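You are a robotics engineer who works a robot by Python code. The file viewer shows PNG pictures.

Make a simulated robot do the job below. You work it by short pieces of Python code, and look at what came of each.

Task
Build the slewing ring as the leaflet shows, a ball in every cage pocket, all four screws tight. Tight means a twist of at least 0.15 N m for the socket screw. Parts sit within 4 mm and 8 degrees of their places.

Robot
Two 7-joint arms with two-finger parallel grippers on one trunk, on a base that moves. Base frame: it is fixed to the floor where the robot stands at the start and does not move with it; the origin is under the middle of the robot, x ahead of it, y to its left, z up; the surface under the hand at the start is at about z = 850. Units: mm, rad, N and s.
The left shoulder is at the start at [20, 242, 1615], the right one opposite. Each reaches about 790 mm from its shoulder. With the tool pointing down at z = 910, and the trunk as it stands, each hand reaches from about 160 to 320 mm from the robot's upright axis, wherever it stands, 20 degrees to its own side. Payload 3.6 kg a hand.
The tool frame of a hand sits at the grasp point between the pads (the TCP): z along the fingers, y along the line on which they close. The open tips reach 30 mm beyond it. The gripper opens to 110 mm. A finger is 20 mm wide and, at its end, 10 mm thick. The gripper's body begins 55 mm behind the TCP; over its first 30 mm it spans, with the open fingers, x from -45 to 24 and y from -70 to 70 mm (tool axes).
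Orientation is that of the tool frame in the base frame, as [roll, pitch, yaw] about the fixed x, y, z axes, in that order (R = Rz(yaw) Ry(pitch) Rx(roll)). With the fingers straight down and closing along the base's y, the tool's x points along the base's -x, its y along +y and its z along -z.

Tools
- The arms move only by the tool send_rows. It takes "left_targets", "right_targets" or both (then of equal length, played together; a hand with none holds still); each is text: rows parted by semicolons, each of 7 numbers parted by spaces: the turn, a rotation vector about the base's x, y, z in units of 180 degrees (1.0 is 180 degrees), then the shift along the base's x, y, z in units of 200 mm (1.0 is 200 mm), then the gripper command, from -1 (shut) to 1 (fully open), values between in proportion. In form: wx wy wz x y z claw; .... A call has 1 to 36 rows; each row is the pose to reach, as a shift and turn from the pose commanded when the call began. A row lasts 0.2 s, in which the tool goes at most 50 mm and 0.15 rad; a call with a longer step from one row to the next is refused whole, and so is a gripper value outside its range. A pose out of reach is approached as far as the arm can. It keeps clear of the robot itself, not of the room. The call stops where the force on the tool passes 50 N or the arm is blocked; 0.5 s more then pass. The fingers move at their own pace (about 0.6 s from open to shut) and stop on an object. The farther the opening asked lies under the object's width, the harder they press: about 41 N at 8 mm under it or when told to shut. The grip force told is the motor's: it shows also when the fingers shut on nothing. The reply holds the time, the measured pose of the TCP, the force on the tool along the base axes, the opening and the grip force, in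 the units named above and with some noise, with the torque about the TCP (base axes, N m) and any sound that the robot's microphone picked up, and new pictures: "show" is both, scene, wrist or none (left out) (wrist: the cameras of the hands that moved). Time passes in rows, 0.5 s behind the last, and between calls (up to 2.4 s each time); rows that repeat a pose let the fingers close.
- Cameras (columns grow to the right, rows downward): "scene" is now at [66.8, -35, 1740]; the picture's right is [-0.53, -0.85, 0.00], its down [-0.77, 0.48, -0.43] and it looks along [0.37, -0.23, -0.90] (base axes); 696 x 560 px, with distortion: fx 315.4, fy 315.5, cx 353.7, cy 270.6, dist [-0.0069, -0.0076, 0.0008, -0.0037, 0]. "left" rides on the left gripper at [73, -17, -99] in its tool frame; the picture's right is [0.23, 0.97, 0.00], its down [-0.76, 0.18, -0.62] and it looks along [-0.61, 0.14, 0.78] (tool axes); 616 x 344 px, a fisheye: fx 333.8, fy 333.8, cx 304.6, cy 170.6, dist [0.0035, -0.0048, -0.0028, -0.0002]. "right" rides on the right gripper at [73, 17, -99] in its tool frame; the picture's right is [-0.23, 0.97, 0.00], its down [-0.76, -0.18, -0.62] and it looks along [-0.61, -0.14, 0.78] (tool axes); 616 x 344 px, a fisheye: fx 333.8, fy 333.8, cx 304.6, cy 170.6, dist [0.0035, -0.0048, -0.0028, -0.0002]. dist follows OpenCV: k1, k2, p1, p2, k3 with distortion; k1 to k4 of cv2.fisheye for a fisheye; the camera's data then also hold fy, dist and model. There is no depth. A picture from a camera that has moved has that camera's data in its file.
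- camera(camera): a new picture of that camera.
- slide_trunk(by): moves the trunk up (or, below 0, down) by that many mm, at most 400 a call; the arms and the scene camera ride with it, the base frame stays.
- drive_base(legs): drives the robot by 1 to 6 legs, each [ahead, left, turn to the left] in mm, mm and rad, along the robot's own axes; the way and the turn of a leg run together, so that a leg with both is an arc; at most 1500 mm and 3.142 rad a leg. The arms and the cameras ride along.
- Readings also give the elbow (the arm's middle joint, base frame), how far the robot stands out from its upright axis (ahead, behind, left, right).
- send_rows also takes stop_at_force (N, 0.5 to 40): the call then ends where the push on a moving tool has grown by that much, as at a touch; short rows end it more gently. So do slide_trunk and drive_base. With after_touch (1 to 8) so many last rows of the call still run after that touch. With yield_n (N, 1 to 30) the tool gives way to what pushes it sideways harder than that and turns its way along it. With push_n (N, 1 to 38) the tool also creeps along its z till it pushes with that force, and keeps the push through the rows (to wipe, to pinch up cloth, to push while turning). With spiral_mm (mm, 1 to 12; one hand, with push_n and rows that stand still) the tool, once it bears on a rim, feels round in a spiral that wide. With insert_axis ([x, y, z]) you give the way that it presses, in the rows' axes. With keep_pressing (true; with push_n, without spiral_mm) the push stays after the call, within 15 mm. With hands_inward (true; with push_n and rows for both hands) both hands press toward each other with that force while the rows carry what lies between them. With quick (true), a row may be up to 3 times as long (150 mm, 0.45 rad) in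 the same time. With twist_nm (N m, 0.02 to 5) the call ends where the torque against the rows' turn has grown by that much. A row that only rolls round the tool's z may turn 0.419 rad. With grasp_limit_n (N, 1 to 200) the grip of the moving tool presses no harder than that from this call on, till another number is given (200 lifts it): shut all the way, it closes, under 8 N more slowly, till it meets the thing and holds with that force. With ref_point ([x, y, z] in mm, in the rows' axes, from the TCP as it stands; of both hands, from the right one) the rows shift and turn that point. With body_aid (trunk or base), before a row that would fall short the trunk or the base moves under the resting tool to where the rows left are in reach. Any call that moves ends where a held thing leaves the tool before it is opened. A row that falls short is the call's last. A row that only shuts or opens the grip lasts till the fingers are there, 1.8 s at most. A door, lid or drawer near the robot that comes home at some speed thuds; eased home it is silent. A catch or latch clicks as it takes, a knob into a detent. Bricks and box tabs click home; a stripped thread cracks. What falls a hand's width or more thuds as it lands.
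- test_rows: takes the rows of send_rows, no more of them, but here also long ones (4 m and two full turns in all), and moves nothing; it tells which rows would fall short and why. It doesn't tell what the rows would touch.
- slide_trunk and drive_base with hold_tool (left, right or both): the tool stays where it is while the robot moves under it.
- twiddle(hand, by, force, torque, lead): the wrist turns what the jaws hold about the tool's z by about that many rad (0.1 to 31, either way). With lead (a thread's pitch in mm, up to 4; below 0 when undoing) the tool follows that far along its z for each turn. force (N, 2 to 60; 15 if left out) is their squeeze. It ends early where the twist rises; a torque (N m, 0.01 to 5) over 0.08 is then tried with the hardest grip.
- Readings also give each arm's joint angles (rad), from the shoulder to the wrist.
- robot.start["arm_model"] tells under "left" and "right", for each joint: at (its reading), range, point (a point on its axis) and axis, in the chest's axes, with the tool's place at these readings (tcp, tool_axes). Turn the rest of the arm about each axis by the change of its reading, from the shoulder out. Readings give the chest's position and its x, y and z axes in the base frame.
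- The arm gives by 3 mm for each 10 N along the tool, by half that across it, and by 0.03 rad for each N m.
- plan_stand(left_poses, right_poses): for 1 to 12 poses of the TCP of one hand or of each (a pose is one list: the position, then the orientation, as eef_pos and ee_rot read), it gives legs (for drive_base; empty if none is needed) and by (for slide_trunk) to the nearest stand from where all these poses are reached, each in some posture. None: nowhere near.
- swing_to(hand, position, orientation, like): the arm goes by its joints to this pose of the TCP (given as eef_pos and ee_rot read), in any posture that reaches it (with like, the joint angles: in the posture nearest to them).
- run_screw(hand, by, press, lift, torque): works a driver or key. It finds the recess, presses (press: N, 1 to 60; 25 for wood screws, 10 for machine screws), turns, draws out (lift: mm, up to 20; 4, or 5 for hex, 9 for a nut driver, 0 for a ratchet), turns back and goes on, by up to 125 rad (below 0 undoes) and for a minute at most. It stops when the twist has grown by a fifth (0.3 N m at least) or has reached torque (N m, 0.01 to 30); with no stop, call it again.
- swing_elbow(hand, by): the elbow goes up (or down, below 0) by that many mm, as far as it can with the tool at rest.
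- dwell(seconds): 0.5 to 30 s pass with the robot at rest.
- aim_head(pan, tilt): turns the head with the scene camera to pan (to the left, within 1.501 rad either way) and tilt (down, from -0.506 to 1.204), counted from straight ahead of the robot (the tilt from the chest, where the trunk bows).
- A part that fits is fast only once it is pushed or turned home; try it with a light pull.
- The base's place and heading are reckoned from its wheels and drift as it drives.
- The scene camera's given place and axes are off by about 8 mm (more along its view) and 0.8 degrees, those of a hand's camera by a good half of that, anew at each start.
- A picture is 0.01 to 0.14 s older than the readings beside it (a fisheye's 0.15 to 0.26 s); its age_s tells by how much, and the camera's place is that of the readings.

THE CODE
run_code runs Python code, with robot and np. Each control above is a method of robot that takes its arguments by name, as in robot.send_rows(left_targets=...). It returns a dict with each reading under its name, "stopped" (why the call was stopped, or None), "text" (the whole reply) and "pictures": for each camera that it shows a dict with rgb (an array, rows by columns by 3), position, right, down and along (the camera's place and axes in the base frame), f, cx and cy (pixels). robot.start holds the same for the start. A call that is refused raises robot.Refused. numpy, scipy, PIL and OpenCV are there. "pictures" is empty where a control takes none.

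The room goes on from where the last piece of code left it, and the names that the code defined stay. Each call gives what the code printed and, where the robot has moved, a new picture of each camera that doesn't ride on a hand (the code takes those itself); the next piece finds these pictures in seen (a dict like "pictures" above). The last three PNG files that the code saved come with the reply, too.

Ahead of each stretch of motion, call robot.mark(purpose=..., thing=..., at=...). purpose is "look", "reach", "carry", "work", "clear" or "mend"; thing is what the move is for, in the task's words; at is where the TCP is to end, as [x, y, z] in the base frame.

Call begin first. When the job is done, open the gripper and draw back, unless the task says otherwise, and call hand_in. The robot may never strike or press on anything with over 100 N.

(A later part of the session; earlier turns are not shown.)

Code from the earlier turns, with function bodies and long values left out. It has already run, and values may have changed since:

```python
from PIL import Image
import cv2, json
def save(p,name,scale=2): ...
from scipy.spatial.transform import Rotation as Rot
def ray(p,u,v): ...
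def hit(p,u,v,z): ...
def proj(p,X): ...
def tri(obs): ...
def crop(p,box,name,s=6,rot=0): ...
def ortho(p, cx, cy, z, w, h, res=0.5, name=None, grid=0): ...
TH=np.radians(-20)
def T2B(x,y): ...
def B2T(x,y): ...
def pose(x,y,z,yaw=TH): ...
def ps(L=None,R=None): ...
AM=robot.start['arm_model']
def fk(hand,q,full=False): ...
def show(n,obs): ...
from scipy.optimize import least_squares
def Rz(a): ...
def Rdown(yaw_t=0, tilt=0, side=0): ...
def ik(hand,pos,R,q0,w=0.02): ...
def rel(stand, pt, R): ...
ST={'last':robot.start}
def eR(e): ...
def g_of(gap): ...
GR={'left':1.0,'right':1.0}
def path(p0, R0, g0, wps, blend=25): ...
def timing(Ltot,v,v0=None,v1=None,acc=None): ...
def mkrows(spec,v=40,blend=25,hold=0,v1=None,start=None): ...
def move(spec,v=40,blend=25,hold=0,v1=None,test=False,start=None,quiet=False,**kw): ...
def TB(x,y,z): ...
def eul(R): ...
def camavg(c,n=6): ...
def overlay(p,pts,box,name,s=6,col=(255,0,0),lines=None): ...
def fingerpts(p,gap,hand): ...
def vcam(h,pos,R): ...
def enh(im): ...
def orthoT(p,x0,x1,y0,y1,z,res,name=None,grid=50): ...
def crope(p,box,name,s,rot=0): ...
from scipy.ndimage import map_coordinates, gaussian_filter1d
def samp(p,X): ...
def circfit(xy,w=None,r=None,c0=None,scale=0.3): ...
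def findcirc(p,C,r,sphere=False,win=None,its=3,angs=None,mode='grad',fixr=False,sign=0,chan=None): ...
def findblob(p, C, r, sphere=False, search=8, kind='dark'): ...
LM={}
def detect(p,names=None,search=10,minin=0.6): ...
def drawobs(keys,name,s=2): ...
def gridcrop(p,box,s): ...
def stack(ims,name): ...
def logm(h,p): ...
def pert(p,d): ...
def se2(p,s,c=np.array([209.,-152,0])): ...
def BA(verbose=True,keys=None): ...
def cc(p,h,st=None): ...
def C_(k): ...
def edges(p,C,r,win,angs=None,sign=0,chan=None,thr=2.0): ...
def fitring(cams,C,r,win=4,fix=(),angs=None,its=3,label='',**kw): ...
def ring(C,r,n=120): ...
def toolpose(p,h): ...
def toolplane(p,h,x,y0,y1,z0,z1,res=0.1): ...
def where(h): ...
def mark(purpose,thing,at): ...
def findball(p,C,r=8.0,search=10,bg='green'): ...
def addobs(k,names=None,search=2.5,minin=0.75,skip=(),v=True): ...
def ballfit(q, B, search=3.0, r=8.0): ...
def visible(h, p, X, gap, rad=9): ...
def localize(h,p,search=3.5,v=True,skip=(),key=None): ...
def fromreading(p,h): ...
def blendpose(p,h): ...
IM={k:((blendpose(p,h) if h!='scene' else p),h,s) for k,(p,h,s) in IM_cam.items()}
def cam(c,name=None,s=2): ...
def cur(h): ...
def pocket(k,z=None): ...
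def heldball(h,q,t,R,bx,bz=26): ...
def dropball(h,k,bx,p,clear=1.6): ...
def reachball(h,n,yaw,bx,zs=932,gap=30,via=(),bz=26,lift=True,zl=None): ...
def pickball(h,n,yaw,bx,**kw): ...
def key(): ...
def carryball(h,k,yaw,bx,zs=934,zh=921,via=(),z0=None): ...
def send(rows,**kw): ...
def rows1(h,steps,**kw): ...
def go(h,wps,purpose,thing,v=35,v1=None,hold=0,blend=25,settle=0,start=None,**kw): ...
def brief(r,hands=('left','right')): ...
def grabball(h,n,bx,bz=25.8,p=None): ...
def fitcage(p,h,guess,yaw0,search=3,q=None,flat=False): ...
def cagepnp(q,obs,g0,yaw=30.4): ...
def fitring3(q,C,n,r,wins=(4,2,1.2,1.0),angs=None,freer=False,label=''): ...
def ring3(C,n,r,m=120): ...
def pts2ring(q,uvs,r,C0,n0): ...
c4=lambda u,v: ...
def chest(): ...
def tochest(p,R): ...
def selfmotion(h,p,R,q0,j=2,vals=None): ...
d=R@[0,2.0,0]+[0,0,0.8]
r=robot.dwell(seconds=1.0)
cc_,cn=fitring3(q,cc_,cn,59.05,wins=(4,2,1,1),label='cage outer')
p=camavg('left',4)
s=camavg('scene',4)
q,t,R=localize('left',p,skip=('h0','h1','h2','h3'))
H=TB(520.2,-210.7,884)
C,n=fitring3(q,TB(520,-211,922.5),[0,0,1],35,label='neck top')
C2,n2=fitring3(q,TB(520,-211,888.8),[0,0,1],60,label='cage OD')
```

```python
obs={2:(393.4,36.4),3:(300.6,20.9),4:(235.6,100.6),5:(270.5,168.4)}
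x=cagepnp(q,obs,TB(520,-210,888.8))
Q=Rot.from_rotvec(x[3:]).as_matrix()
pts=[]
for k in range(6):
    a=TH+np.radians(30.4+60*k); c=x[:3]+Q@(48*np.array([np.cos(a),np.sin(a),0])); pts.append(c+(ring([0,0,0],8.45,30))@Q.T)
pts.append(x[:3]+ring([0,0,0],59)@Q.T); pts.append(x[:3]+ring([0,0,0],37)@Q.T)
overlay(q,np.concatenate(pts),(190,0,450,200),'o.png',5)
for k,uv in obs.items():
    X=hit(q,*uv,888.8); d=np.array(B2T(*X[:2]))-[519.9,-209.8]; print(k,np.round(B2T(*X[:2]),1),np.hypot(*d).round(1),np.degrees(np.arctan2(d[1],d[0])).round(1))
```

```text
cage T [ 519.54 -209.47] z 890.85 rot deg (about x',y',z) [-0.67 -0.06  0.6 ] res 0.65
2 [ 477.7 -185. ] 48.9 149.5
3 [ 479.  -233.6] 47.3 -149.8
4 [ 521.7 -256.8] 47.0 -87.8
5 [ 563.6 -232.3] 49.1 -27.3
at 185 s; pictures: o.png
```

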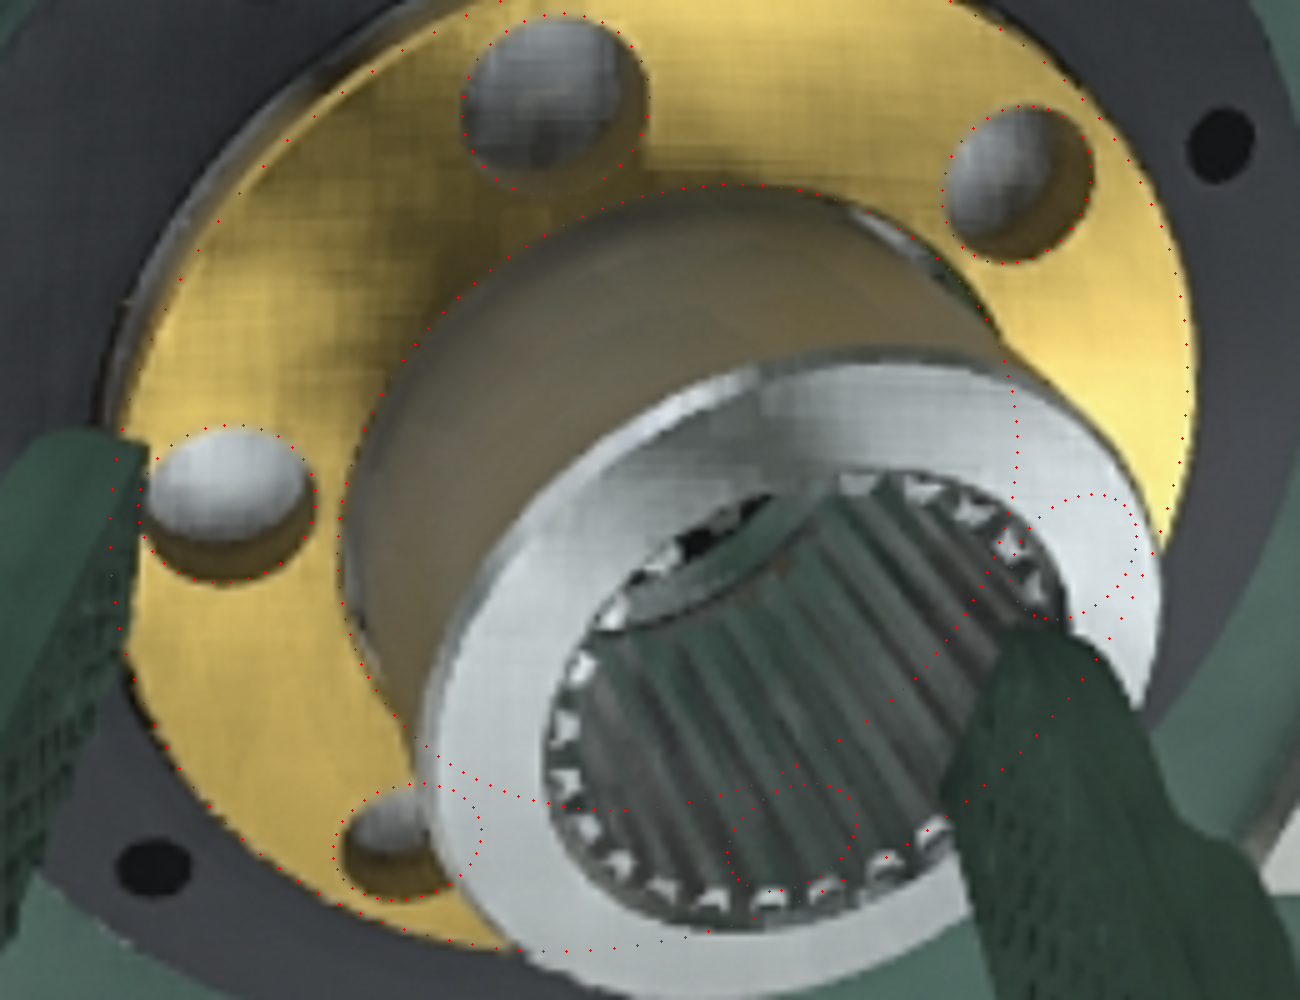

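```python
def fitcage2(q,x0,ks,yaw=30.4,od=True,flat=False,fixz=False,label='cage'):
    x=np.array(x0,float)
    for win in (1.5,1.0,0.8):
        Q=Rot.from_rotvec(x[3:]).as_matrix(); E=[]
        items=[(48*np.array([np.cos(TH+np.radians(yaw+60*k)),np.sin(TH+np.radians(yaw+60*k)),0]),8.45,36) for k in ks]
        for c,r,n in items:
            D=ring([0,0,0],1,n); tt=np.linspace(-win,win,21)+r
            v,ok=samp(q,(c+D[:,None]*tt[None,:,None]).reshape(-1,3)@Q.T+x[:3]); v=v.reshape(n,21,3); ok=ok.reshape(n,21).all(1)
            ch=v[:,:,0]+v[:,:,1]-v[:,:,2]
            G=gaussian_filter1d(ch,2,axis=1,order=1,mode='nearest'); j=G.argmax(1); ok&=(j>1)&(j<19)&(G.max(1)>1.0)
            P=(c+D*tt[j][:,None])[ok]@Q.T+x[:3]; d=P-q['position']; E.append((c,r,d/np.linalg.norm(d,axis=1,keepdims=True)))
        def f(y):
            Q=Rot.from_rotvec(y[3:]).as_matrix(); o=[]
            for c,r,d in E:
                n=Q[:,2]; X=q['position']+d*(((y[:3]-q['position'])@n)/(d@n))[:,None]; o.append(np.linalg.norm((X-y[:3])@Q-c,axis=1)-r)
            return np.r_[np.concatenate(o),y[3:5]*(3000 if flat else 1),(y[2]-x0[2])*(30 if fixz else 0)]
        s=least_squares(f,x,loss='cauchy',f_scale=0.25,x_scale=[1,1,1,.02,.02,.02]); x=s.x
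    print(label,'T',np.round(B2T(*x[:2]),2),'z %.2f'%x[2],'rot',np.round(np.degrees(np.r_[B2T(*x[3:5]),x[5]]),2),'n',[len(e[2]) for e in E],'inl %.2f'%(np.abs(s.fun)<0.3).mean()); return x
x1=fitcage2(q,x,[2,3,4,5]); x2=fitcage2(q,np.r_[x[:3],0,0,x[5]],[2,3,4,5],flat=True)
print(np.round(AM['left']['range'],2)); 
pos,Rt,pts,axs=fk('left',np.array(ST['last']['left_joint angles']),True); print(np.round(pts),np.round(pos)); print([np.linalg.norm(pts[i+1]-pts[i]).round() for i in range(6)],np.linalg.norm(pos-pts[5]).round(),np.linalg.norm(pos-pts[6]).round())
q0=np.array(ST['last']['left_joint angles']); c,Rc=chest()
for k,yaw in [(0,30),(3,30),(5,-30),(2,-30),(1,-90),(4,-90),(1,90),(4,90)]:
    a=np.radians(31+60*k); 
    for z in (921,965):
        P=TB(519.5+48*np.cos(a),-209.5+48*np.sin(a),z); qq,e1,e2=ik('left',*tochest(P,Rdown(yaw)),q0); el=c+Rc@fk('left',qq,True)[2][3]
        print(k,yaw,z,np.round(qq,2),'%.1f %.3f'%(e1,e2),np.round(np.r_[B2T(*el[:2]),el[2]]))
for n in ['b0','b3','b6','b7']:
    for yaw in (30,0,-30,-90):
        P=LM[n][0]+[0,0,26]; qq,e1,e2=ik('left',*tochest(P,Rdown(yaw)),q0); print(n,yaw,np.round(qq,2),'%.1f %.3f'%(e1,e2))
```

```text
cage T [ 519.53 -209.13] z 891.21 rot [-0.13 -0.07  1.11] n [36, 27, 33, 23] inl 0.89
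cage T [ 519.52 -209.14] z 891.23 rot [-0.   -0.    1.16] n [36, 27, 33, 23] inl 0.89
[[-1.15  2.97]
 [-0.4   2.57]
 [-2.57  2.57]
 [ 0.03  2.51]
 [-2.86  2.86]
 [-2.86  2.86]
 [-3.    3.  ]]
[[  20.  174.    0.]
 [  19.  242.    0.]
 [ 104.  222.  -34.]
 [ 294.  150. -119.]
 [ 303.   57. -144.]
 [ 263. -132. -177.]
 [ 266. -118. -230.]] [ 272.  -82. -360.]
[np.float64(68.0), np.float64(94.0), np.float64(220.0), np.float64(97.0), np.float64(196.0), np.float64(55.0)] 190.0 135.0
0 30 921 [ 1.08  0.14 -1.68  1.72  1.56 -1.78  2.72] 0.0 0.000 [ 556.  101. 1153.]
0 30 965 [ 1.17  0.15 -1.65  1.81  1.69 -1.86  2.81] 0.0 0.000 [ 570.  104. 1178.]
3 30 921 [ 1.65 -0.35 -2.3   1.76  1.69 -0.98  2.95] 0.0 0.002 [ 574.  -43. 1306.]
3 30 965 [ 1.79 -0.33 -2.23  1.85  1.79 -0.99  2.95] 0.0 0.000 [ 575.  -39. 1346.]
5 -30 921 [ 1.09 -0.01 -1.68  1.56  1.58 -1.77  1.66] 0.0 0.000 [ 555.   53. 1155.]
5 -30 965 [ 1.13  0.   -1.61  1.65  1.69 -1.92  1.76] 0.0 0.000 [ 563.   56. 1168.]
2 -30 921 [ 1.05  0.11 -1.8   1.92  1.52 -1.84  1.96] 0.0 0.000 [ 549.   92. 1142.]
2 -30 965 [ 1.11  0.11 -1.72  2.01  1.66 -1.97  2.07] 0.0 0.000 [ 559.   91. 1158.]
1 -90 921 [ 1.09  0.21 -1.76  1.9   1.53 -1.78  0.77] 0.0 0.000 [ 555.  123. 1154.]
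1 -90 965 [ 1.07  0.22 -1.62  1.99  1.67 -2.    0.87] 0.0 0.000 [ 553.  126. 1153.]
4 -90 921 [ 1.07 -0.09 -1.73  1.58  1.57 -1.8   0.74] 0.0 0.000 [ 547.   28. 1150.]
4 -90 965 [ 1.07 -0.08 -1.62  1.67  1.68 -1.99  0.85] 0.0 0.000 [ 551.   30. 1154.]
1 90 921 [ 1.79 -0.19 -2.52  1.73  2.33 -0.61  2.95] 6.7 0.322 [ 592.    9. 1344.]
1 90 965 [ 2.   -0.27 -2.52  1.86  2.46 -0.55  2.95] 7.2 0.263 [ 573.  -15. 1405.]
4 90 921 [ 1.74 -0.35 -2.46  1.53  2.43 -0.59  2.95] 7.3 0.318 [ 576.  -40. 1327.]
4 90 965 [ 1.9  -0.35 -2.42  1.64  2.51 -0.57  2.95] 7.4 0.302 [ 570.  -40. 1373.]
b0 30 [ 0.92  0.75 -1.84  2.28  1.18 -1.67  2.73] 0.0 0.000
b0 0 [ 1.    0.73 -1.93  2.28  1.17 -1.62  2.23] 0.0 0.000
b0 -30 [ 1.09  0.7  -2.03  2.28  1.16 -1.55  1.74] 0.0 0.000
b0 -90 [ 1.31  0.59 -2.28  2.28  1.11 -1.36  0.81] 0.0 0.000
b3 30 [ 0.97  0.88 -1.79  2.22  1.22 -1.54  2.49] 0.0 0.000
b3 0 [ 1.03  0.87 -1.87  2.22  1.21 -1.5   1.99] 0.0 0.000
b3 -30 [ 1.1   0.86 -1.95  2.22  1.2  -1.45  1.48] 0.0 0.000
b3 -90 [ 1.29  0.79 -2.18  2.22  1.17 -1.31  0.51] 0.0 0.000
b6 30 [ 1.    0.86 -1.73  2.11  1.31 -1.52  2.38] 0.0 0.000
b6 0 [ 1.05  0.85 -1.79  2.11  1.3  -1.48  1.86] 0.0 0.000
b6 -30 [ 1.1   0.84 -1.85  2.11  1.3  -1.45  1.35] 0.0 0.000
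b6 -90 [ 1.22  0.81 -1.99  2.11  1.29 -1.36  0.33] 0.0 0.000
b7 30 [ 1.02  0.7  -1.67  1.96  1.4  -1.57  2.36] 0.0 0.000
b7 0 [ 1.05  0.7  -1.71  1.96  1.4  -1.54  1.84] 0.0 0.000
b7 -30 [ 1.09  0.69 -1.75  1.96  1.4  -1.51  1.33] 0.0 0.000
b7 -90 [ 1.15  0.68 -1.83  1.96  1.4  -1.45  0.29] 0.0 0.000
at 185 s; pictures: none, as the robot has not moved
```

```python
x=x2; ims=[]
for dz,col in ((8,(255,0,0)),(10,(0,0,255))):
    pts=[]
    for k in (2,3,4,5):
        a=TH+np.radians(30.4+60*k)+x[5]; pts.append(ring(x[:3]+48*np.array([np.cos(a),np.sin(a),0])-[0,0,dz],8.45,40))
    ims.append(overlay(q,np.concatenate(pts),(210,0,420,125),None,6,col))
Image.fromarray(np.concatenate(ims,0)).save('o.png')
```

```text
at 185 s; pictures: o.png
```

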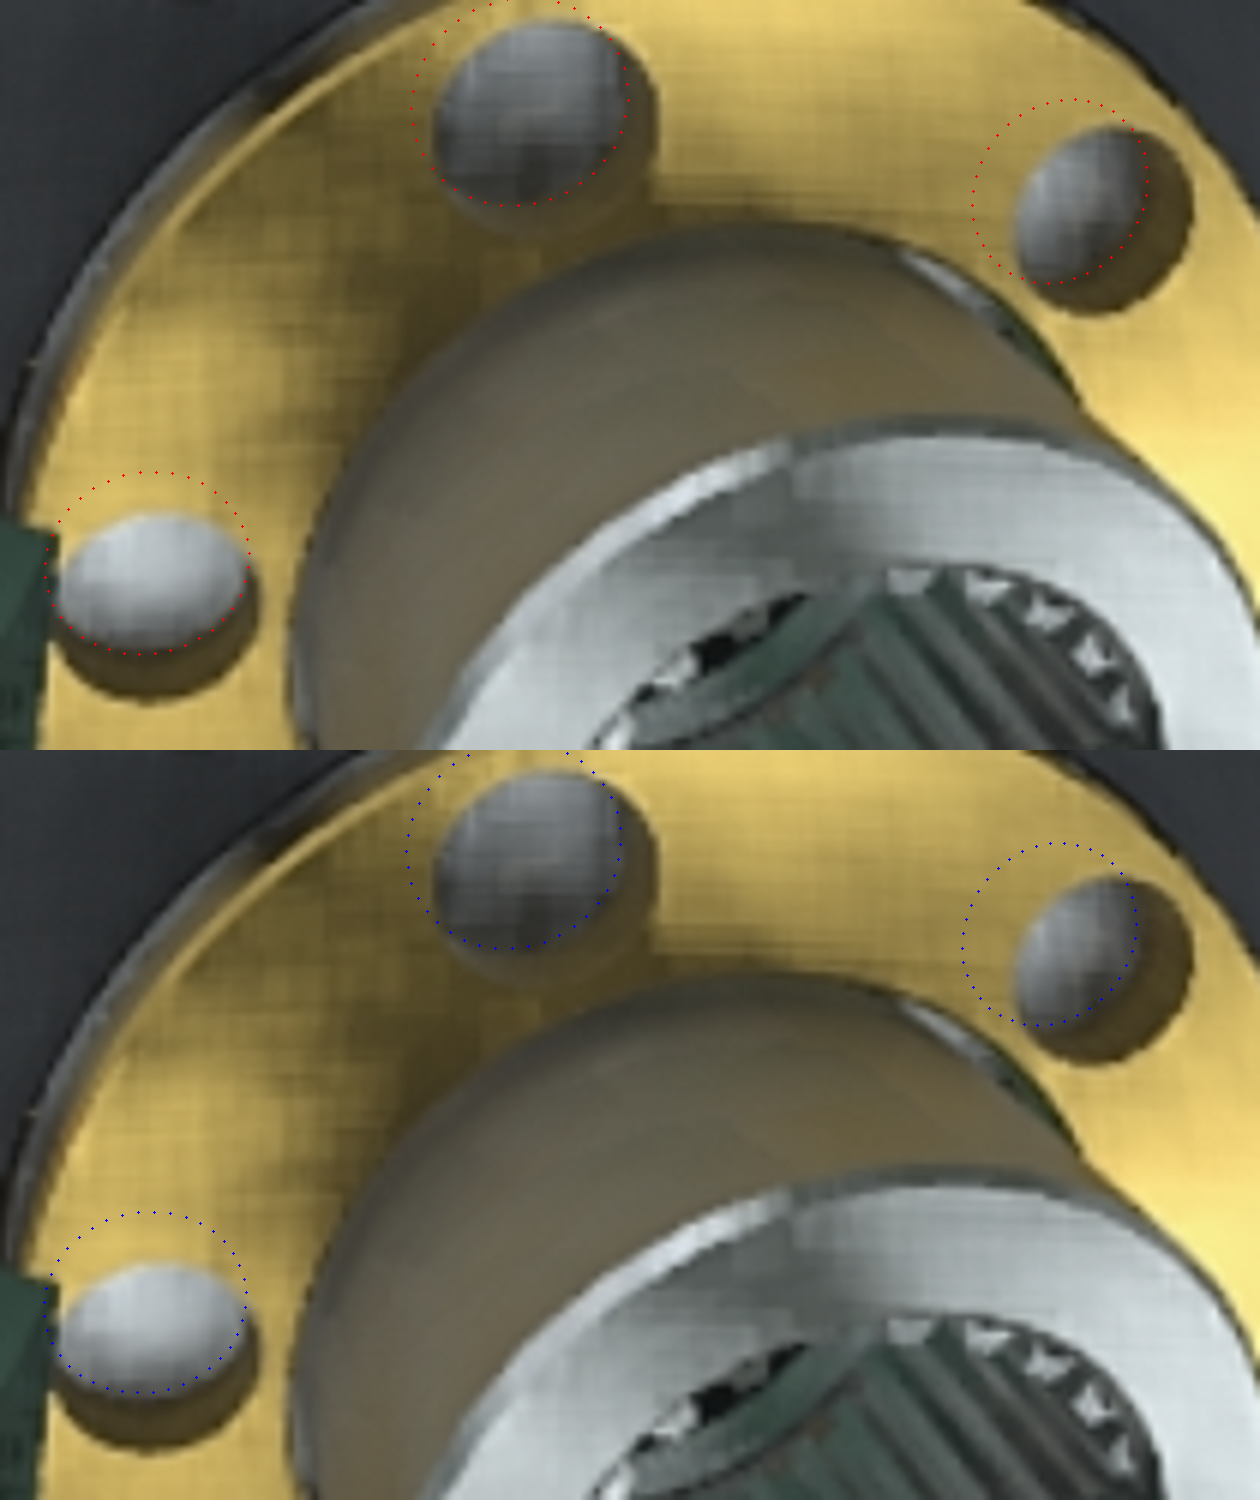

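```python
print(IM.keys())
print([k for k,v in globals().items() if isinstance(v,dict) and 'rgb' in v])
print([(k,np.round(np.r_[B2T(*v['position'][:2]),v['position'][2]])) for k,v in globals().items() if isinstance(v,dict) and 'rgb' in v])
import os; print(sorted(os.listdir('.')))
```

```text
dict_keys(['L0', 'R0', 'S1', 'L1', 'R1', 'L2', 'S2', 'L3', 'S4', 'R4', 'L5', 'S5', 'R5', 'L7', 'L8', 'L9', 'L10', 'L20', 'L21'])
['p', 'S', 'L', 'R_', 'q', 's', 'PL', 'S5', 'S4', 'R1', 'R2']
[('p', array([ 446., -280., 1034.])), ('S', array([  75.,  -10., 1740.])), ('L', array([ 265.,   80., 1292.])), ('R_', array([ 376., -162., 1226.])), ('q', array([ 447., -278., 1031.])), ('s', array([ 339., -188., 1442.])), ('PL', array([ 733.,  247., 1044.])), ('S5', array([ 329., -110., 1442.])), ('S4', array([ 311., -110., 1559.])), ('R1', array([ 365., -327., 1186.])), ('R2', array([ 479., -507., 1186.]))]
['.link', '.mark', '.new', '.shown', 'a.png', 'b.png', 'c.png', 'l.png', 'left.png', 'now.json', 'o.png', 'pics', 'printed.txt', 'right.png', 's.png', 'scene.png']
at 185 s; pictures: none, as the robot has not moved
```

```python
P1,Q1=p,q
t,R=cur('left')
r=go('left',[(t+[0,0,34],R,GR['left']),(TB(505,-185,985),Rdown(10),g_of(60))],'clear','upper cage',v=30,v1=10,blend=12,settle=0.5)
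p=camavg('left',4); save(p,'l.png',2)
q,t,R=localize('left',p,skip=('h0','h1','h2','h3'))
for n in ['h0','h1','h2','h3']:
    X=LM[n][0]
    if not visible('left',p,X,60,4): print(n,'hidden'); continue
    o=findblob(q,X,LM[n][1],search=4)
    if o: print(n,'T was',np.round(B2T(*X[:2]),1),'now',np.round(B2T(*o['C'][:2]),1),o['r'],o['inl'])
```

```text
err T [ 2.1 -0.4  1.6] len 69
   settled err T [ 2.  -0.5  1.6]
left T [ 506.3 -183.8  987.3] ypr [10.1 -0.2 -0.2] F_T [ 0.1 -1.5  0. ] M_T [ 0.01  0.01 -0.03] gap 60.1 gf 0.0 q [ 1.21  0.13 -1.7   2.    1.74 -1.92  2.7 ] t 187.7
loc {'th2': 0.1} dTCP [ 0.82 -0.73 -0.38] drot [-0.001  -0.0003 -0.0006] TCP T [ 506.1  -184.56  986.37]
h0 T was [ 570.6 -158.9] now [ 570.4 -158.5] 4.486360744302694 1.0
h1 T was [ 468.8 -159.6] now [ 468.5 -159. ] 4.4817901444413 1.0
h3 T was [ 571.6 -260.7] now [ 571.1 -260.3] 4.453893861206371 1.0
at 188 s; pictures: scene, l.png
```

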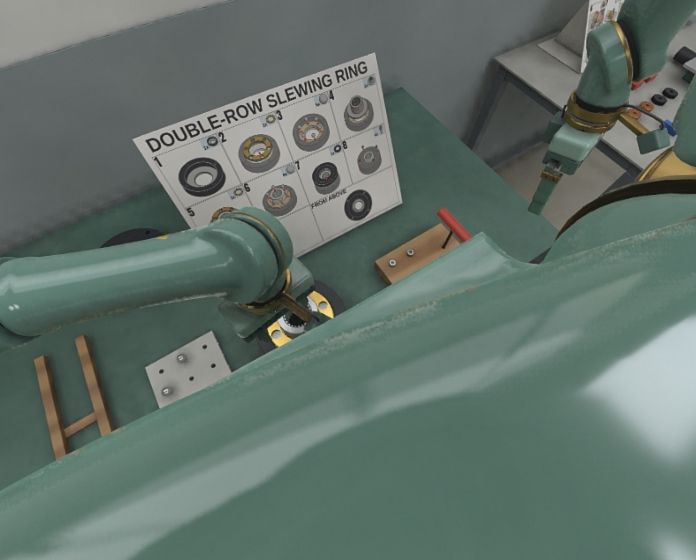

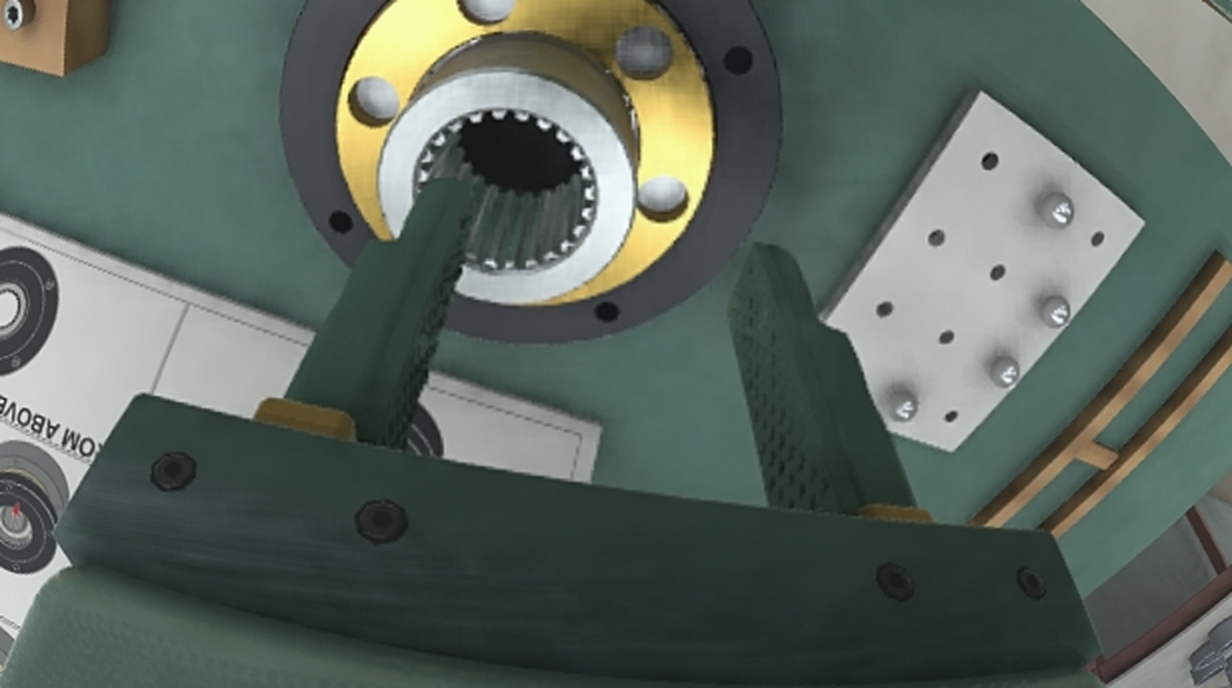

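```python
# housing holes shifted by (-0.3,+0.5): update, then localize both views on them
for n in ['h0','h1','h2','h3']: LM[n]=(LM[n][0]+np.r_[T2B(-0.3,0.5),0],)+tuple(LM[n][1:])
q,t,R=localize('left',p); P2,Q2=p,q
ST_gap=ST['last']['left_finger_gap']; ST['last']['left_finger_gap']=74.9; Q1,_,_=localize('left',P1,skip=('h0',)); ST['last']['left_finger_gap']=ST_gap
xa=fitcage2(Q1,x2,[2,3,4,5],flat=True); xb=fitcage2(Q2,x2,[1,2,4],flat=True); xb=fitcage2(Q2,xb,[1,2,4],flat=False)
def pk(x,k): a=TH+np.radians(30.4+60*k)+x[5]; return x[:3]+48*np.array([np.cos(a),np.sin(a),0])
for k in (2,4):
    X,e=tri([(Q1,*proj(Q1,pk(xa,k))[0]),(Q2,*proj(Q2,pk(xb,k))[0])]); print(k,np.round(np.r_[B2T(*X[:2]),X[2]],2),e)
a=fitring([Q1,Q2],TB(520,-209,922.5),35.5,win=1.5,label='neck top outer')
overlay(Q2,np.r_[ring(a[:3],a[3]),ring(xb[:3],59)],(150,0,380,170),'o.png',5)
```

```text
loc {'h0': 0.2, 'h1': 0.2, 'th2': 0.1, 'h3': 0.1} dTCP [ 0.86 -0.74 -0.47] drot [-0.0009 -0.0005  0.0003] TCP T [ 506.14 -184.57  986.28]
loc {'h1': 0.3, 'th2': 0.2, 'h3': 0.1, 'th3': 0.0} dTCP [-0.06 -0.13  0.13] drot [ 0.0011 -0.001   0.0003] TCP T [ 518.12 -238.02  942.23]
cage T [ 519.47 -209.38] z 891.09 rot [-0.   -0.    1.18] n [36, 27, 32, 23] inl 0.89
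cage T [ 519.49 -209.32] z 890.62 rot [-0.    0.    1.15] n [35, 35, 36] inl 0.85
cage T [ 519.47 -209.35] z 890.67 rot [0.08 0.29 1.2 ] n [35, 35, 36] inl 0.86
2 [ 477.19 -186.58  891.15] [array([ 0. , -0.1]), array([-0. ,  0.1])]
4 [ 520.81 -257.31  890.87] [array([ 0.1, -0.2]), array([-0.1,  0.1])]
neck top outer T [ 519.97 -209.1 ] z 924.16 r 34.23 n 169 inl 0.83
at 188 s; pictures: o.png
```

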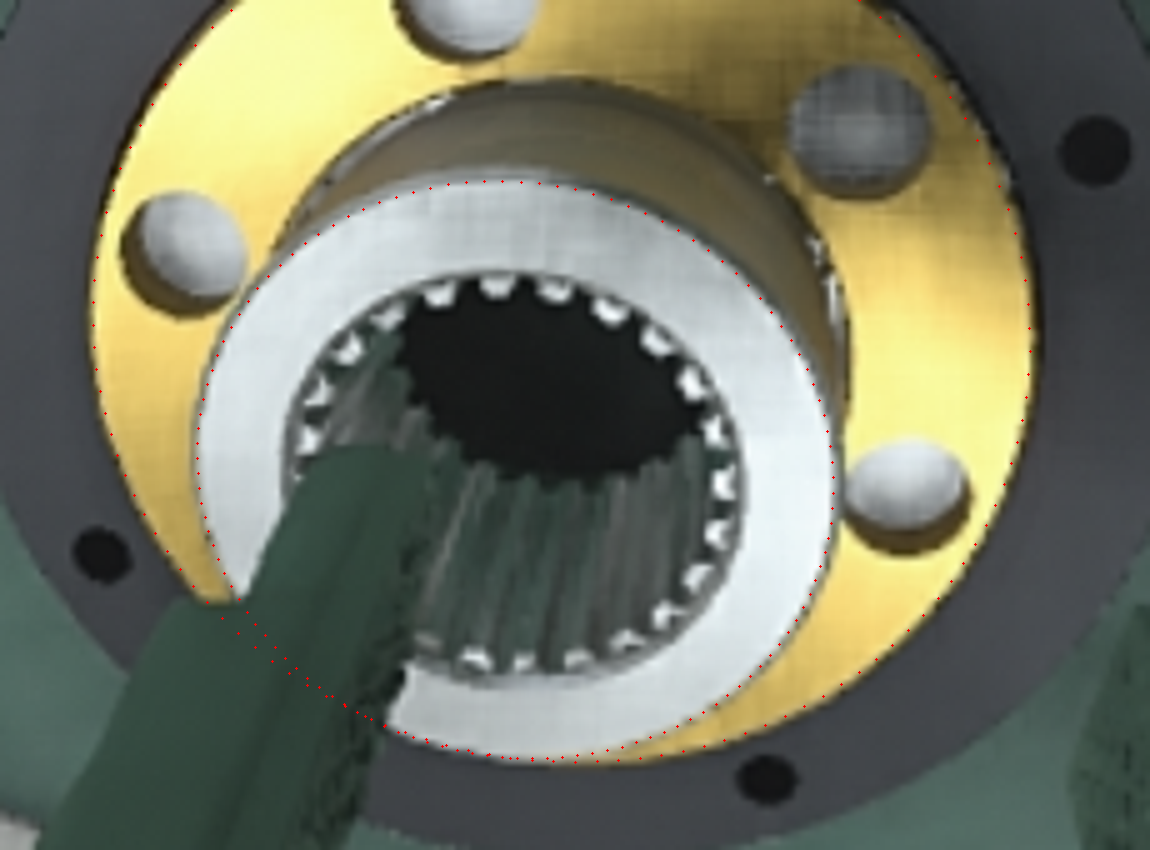

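```python
ims=[]
for k in ['L7','L8','L9','L10','L20','L21','L5','L3','R4']:
    pp=IM[k][0]; im=np.clip(pp['rgb'],0,255).astype(np.uint8).copy(); cv2.putText(im,k,(5,20),0,0.7,(255,0,0),2); ims.append(im)
Image.fromarray(np.concatenate([np.concatenate(ims[i:i+3],1) for i in (0,3,6)],0)).save('o.png')
```

```text
at 188 s; pictures: o.png
```

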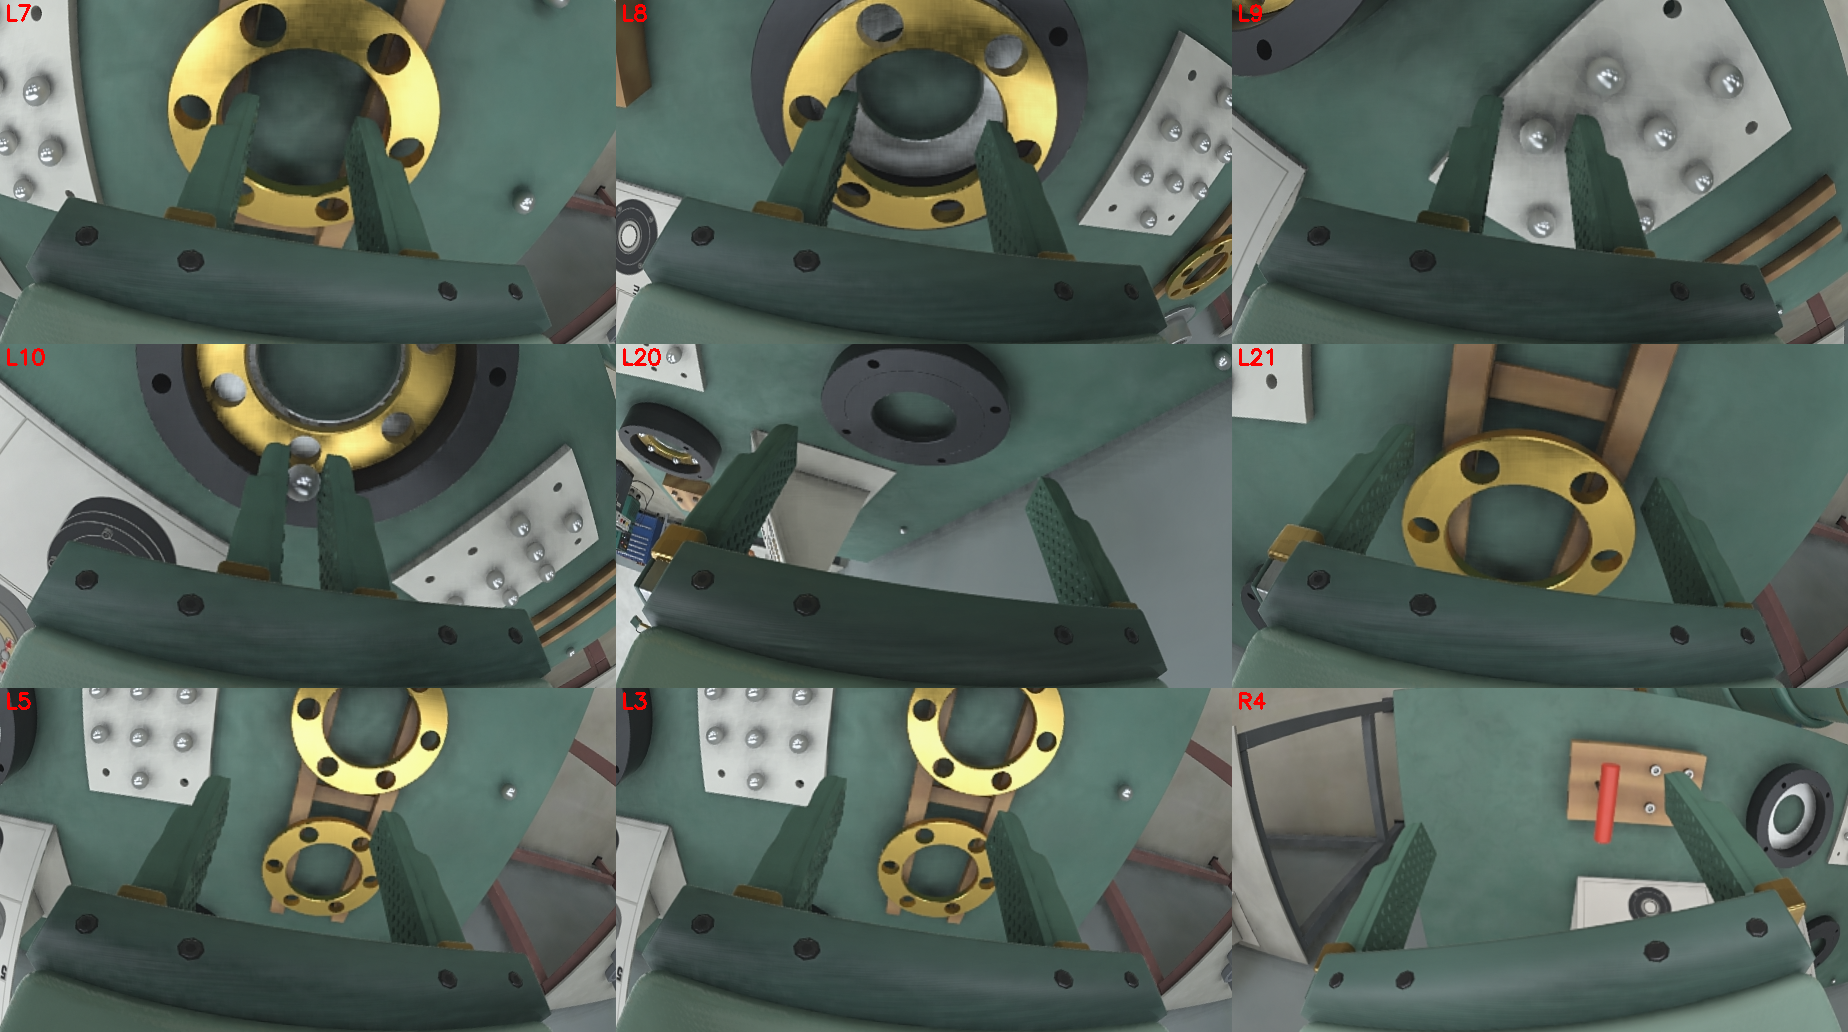

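```python
CG={'c':np.r_[xb[:2],891.0],'yaw':30.4+np.degrees(xb[5])}; print(CG)
RT=Rz(TH)  # T -> base
def toT(X): return np.asarray(X)@RT
def seg_d(P,a,b):
    d=b-a; s=np.clip(((P-a)@d)/(d@d),0,1); return np.linalg.norm(P-(a+s[...,None]*d),axis=-1)
def leaf_d(P):
    # distance of points (T) to the leaflet taken as a solid prism: front foot, top edge, back foot
    xz=P[:,[0,2]]; A=np.array([655,850.]);B=np.array([799,1119.]);C=np.array([845,850.])
    dpan=seg_d(xz,A,B); dy=np.maximum(np.maximum(P[:,1]+122,-546-P[:,1]),0); d1=np.hypot(dpan,dy)
    n=np.array([269,46.])/np.hypot(269,46); inside=((xz-B)@n<0)&((xz-A)@np.array([269,-144.])>0)
    dst=np.where(inside,0,np.minimum(dpan,seg_d(xz,B,C))); dy2=np.maximum(np.maximum(P[:,1]+203,-470-P[:,1]),0)
    return np.minimum(d1,np.hypot(dst,dy2))
HB=np.array([[x,y,z] for x in(-45,24) for y in(-70,0,70) for z in(-55,-85)]+[[x,y,-110] for x in(-45,35) for y in(-70,70)],float)
def body(h,q,c,Rc):
    pos,Rt,pts,axs=fk(h,q,True); W=lambda X:toT(c+np.atleast_2d(X)@Rc.T); s=np.linspace(0,1,10)[:,None]; sg=-1 if h=='left' else 1
    return {'upper':(W(pts[1]+s*(pts[3]-pts[1])),60),'fore':(W(pts[3]+s*(pts[5]-pts[3])),46),'wrist':(W(np.array([pts[5],pts[6]])),52),
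            'hand':(W(pos+HB@Rt.T),3),'cam':(W(pos+np.array([[82,sg*19,-110],[55,sg*12,-135]])@Rt.T),28)}
def clear(h,q,c,Rc):
    o={}
    for k,(P,r) in body(h,q,c,Rc).items(): o[k]=(leaf_d(P).min()-r,1005-P[:,0].max()-r,P[:,2].min()-850-r)
    return o
def stand(x,y,hd,z,bow=0.06):
    Rc=Rz(TH+np.radians(hd))@Rot.from_euler('y',bow).as_matrix(); return np.r_[T2B(x,y),z]+Rz(TH+np.radians(hd))@[24,0,0],Rc
def ikT(h,P,R,q0,c,Rc,el=None):
    lo,hi=np.array(AM[h]['range']).T; pc=Rc.T@(P-c); Rl=Rc.T@R
    def f(q):
        p_,Rt,pts,_=fk(h,q,True); e=np.r_[(p_-pc)/100,Rot.from_matrix(Rt@Rl.T).as_rotvec(),0.002*(q-q0)]
        return e if el is None else np.r_[e,((c+Rc@pts[3])[2]-el)/2000]
    s=least_squares(f,np.clip(q0,lo+.06,hi-.06),bounds=(lo+.05,hi-.05)); return s.x,np.abs(s.fun[:6]).max()
def Rtop(az,tilt): return Rdown(az+180,-tilt)   # camera on top, fingers lean toward az
G=TB(944,-339,858)
import itertools,time; t0=time.time(); res=[]
for (x,y,hd),z in itertools.product([(263,-64,-40),(263,-110,-45)],[1180,1250,1318]):
    c,Rc=stand(x,y,hd,z); best=[]
    for az,tilt in itertools.product([-55,-65,-75],[35,50,65]):
        R=Rtop(az,tilt); P=G-R@[0,0,24]
        for el in (1100,1170,1250):
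            qq,e=ikT('left',P,R,np.array([1.5,0.3,-1.6,0.8,1.5,-0.8,-1.0]),c,Rc,el)
            if e>0.005: continue
            cl=clear('left',qq,c,Rc); m=min(min(v[0] for v in cl.values()),min(v[1] for v in cl.values())+10); E=toT(c+Rc@fk('left',qq,True)[2][3])
            best.append((m,az,tilt,np.round(qq,2),np.round(E),{k:np.round(v).tolist() for k,v in cl.items()}))
    best.sort(key=lambda b:-b[0]); print((x,y,hd,z),len(best))
    for b in best[:2]: print('    ',*b)
print(time.time()-t0)
```

```text
{'c': array([ 416.53871161, -374.39201531,  891.        ]), 'yaw': np.float64(31.59619263926384)}
(263, -64, -40, 1180) 19
     -3.0 -65 50 [ 1.35  0.63 -1.7   1.11  1.43 -0.39 -2.84] [ 752.   50. 1100.] {'upper': [115.0, 193.0, 190.0], 'fore': [9.0, 84.0, 100.0], 'wrist': [3.0, 60.0, 58.0], 'hand': [-3.0, 14.0, 21.0], 'cam': [70.0, 37.0, 124.0]}
     -3.0 -65 50 [ 1.66  0.49 -2.38  1.11  1.85 -0.02 -2.95] [ 753.    9. 1166.] {'upper': [87.0, 192.0, 256.0], 'fore': [0.0, 84.0, 100.0], 'wrist': [3.0, 61.0, 58.0], 'hand': [-3.0, 14.0, 21.0], 'cam': [70.0, 37.0, 124.0]}
(263, -64, -40, 1250) 17
     4.424618745160485 -75 50 [ 1.07  0.45 -1.23  0.69 -1.43  0.57 -1.01] [ 717.   15. 1101.] {'upper': [92.0, 228.0, 191.0], 'fore': [13.0, 57.0, 100.0], 'wrist': [31.0, 40.0, 58.0], 'hand': [4.0, 2.0, 21.0], 'cam': [85.0, 28.0, 124.0]}
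     -3.0 -65 65 [ 1.08  0.53 -1.59  0.86  0.9   0.12 -2.75] [ 722.   40. 1099.] {'upper': [112.0, 223.0, 189.0], 'fore': [6.0, 97.0, 52.0], 'wrist': [-2.0, 70.0, 23.0], 'hand': [-3.0, 21.0, -2.0], 'cam': [51.0, 52.0, 97.0]}
(263, -64, -40, 1318) 7
     -28.748184311349927 -55 65 [ 0.84  0.26 -1.02  0.49 -2.81 -0.14  0.64] [ 662.  -10. 1109.] {'upper': [101.0, 283.0, 199.0], 'fore': [-26.0, 126.0, 53.0], 'wrist': [-29.0, 92.0, 23.0], 'hand': [-3.0, 36.0, -2.0], 'cam': [32.0, 67.0, 97.0]}
     -31.44045024264762 -65 50 [ 1.18  0.17 -2.52  0.29  0.66  0.38 -1.78] [ 682.  -51. 1161.] {'upper': [82.0, 263.0, 251.0], 'fore': [-31.0, 85.0, 100.0], 'wrist': [3.0, 61.0, 58.0], 'hand': [-3.0, 14.0, 21.0], 'cam': [70.0, 37.0, 124.0]}
(263, -110, -45, 1180) 22
     4.424024011777781 -75 50 [ 1.68  0.8  -2.35  1.26  0.11  0.17 -1.57] [ 777.   14. 1170.] {'upper': [87.0, 168.0, 260.0], 'fore': [19.0, 57.0, 100.0], 'wrist': [31.0, 40.0, 58.0], 'hand': [4.0, 2.0, 21.0], 'cam': [85.0, 28.0, 124.0]}
     4.347472036261548 -75 50 [ 1.76  0.74 -2.52  1.27  0.69  0.21 -2.06] [ 776.   -2. 1186.] {'upper': [79.0, 169.0, 269.0], 'fore': [9.0, 58.0, 100.0], 'wrist': [31.0, 41.0, 58.0], 'hand': [4.0, 2.0, 21.0], 'cam': [85.0, 28.0, 125.0]}
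(263, -110, -45, 1250) 23
     4.4282375085540755 -75 50 [ 0.92  0.77 -1.17  1.06 -1.55  0.5  -0.79] [ 741.   36. 1101.] {'upper': [103.0, 204.0, 191.0], 'fore': [28.0, 57.0, 100.0], 'wrist': [31.0, 40.0, 58.0], 'hand': [4.0, 2.0, 21.0], 'cam': [85.0, 28.0, 124.0]}
     4.4241835155331435 -75 50 [ 1.36  0.76 -2.04  1.06 -0.12  0.21 -1.54] [ 767.    7. 1171.] {'upper': [82.0, 178.0, 261.0], 'fore': [12.0, 57.0, 100.0], 'wrist': [31.0, 40.0, 58.0], 'hand': [4.0, 2.0, 21.0], 'cam': [85.0, 28.0, 124.0]}
(263, -110, -45, 1318) 20
     -3.0 -65 65 [ 0.67  0.57 -0.91  0.8  -0.43  0.25 -1.98] [ 691.   14. 1101.] {'upper': [101.0, 254.0, 191.0], 'fore': [6.0, 97.0, 52.0], 'wrist': [-2.0, 70.0, 23.0], 'hand': [-3.0, 21.0, -2.0], 'cam': [51.0, 52.0, 97.0]}
     -3.0 -65 65 [ 0.97  0.63 -1.73  0.8   1.08  0.4  -2.95] [ 727.   -4. 1149.] {'upper': [81.0, 218.0, 239.0], 'fore': [4.0, 96.0, 53.0], 'wrist': [-1.0, 69.0, 23.0], 'hand': [-3.0, 20.0, -2.0], 'cam': [52.0, 52.0, 97.0]}
79.19788813591003
at 188 s; pictures: none, as the robot has not moved
```

```python
t,R=toolpose(P2,'left'); qq=cc(P2,'left')
for u,v in [(70,197),(525,265),(28,268),(550,328)]:
    d=R.T@ray(qq,u,v); o=R.T@(qq['position']-t); print((u,v),'z=-55:',np.round(o+d*(-55-o[2])/d[2],1),' x=24:',np.round(o+d*(24-o[0])/d[0],1))
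s=camavg('scene',6); sq=cc(s,'scene'); c,Rc=chest()
pts=[]
for h in ('left','right'):
    qj=np.array(ST['last'][h+'_joint angles']); pos,Rt,P,axs=fk(h,qj,True); P=c+P@Rc.T; pts+=list(P[3:]); tt=np.array(ST['last'][h+'_eef_pos']); RR=eR(ST['last'][h+'_ee_rot'])
    pts+=list(tt+HB@RR.T); pts.append(tt+RR@[73,-17 if h=='left' else 17,-99])
    print(h,[round(np.linalg.norm(x-sq['position'])/sq['f'],2) for x in P[3:]])
a=overlay(sq,np.array(pts)[:21],(0,190,350,370),None,4); b=overlay(sq,np.array(pts)[21:],(510,0,696,230),None,5)
Image.fromarray(a).save('a.png'); Image.fromarray(b).save('b.png')
pl=IM['L20'][0]; crope(pl,(110,60,400,250),'c.png',5)
```

```text
(70, 197) z=-55: [ 22.6 -53.9 -55. ]  x=24: [ 24.  -52.8 -56.2]
(525, 265) z=-55: [ 22.8  54.3 -55. ]  x=24: [ 24.   52.6 -56. ]
(28, 268) z=-55: [-17.8 -84.9 -55. ]  x=24: [ 24.  -52.7 -74.1]
(550, 328) z=-55: [-20.4 115.  -55. ]  x=24: [ 24.   51.9 -74.7]
left [np.float64(1.44), np.float64(1.28), np.float64(1.0), np.float64(1.15)]
right [np.float64(1.32), np.float64(1.45), np.float64(1.72), np.float64(1.79)]
at 188 s; pictures: a.png, b.png, c.png
```

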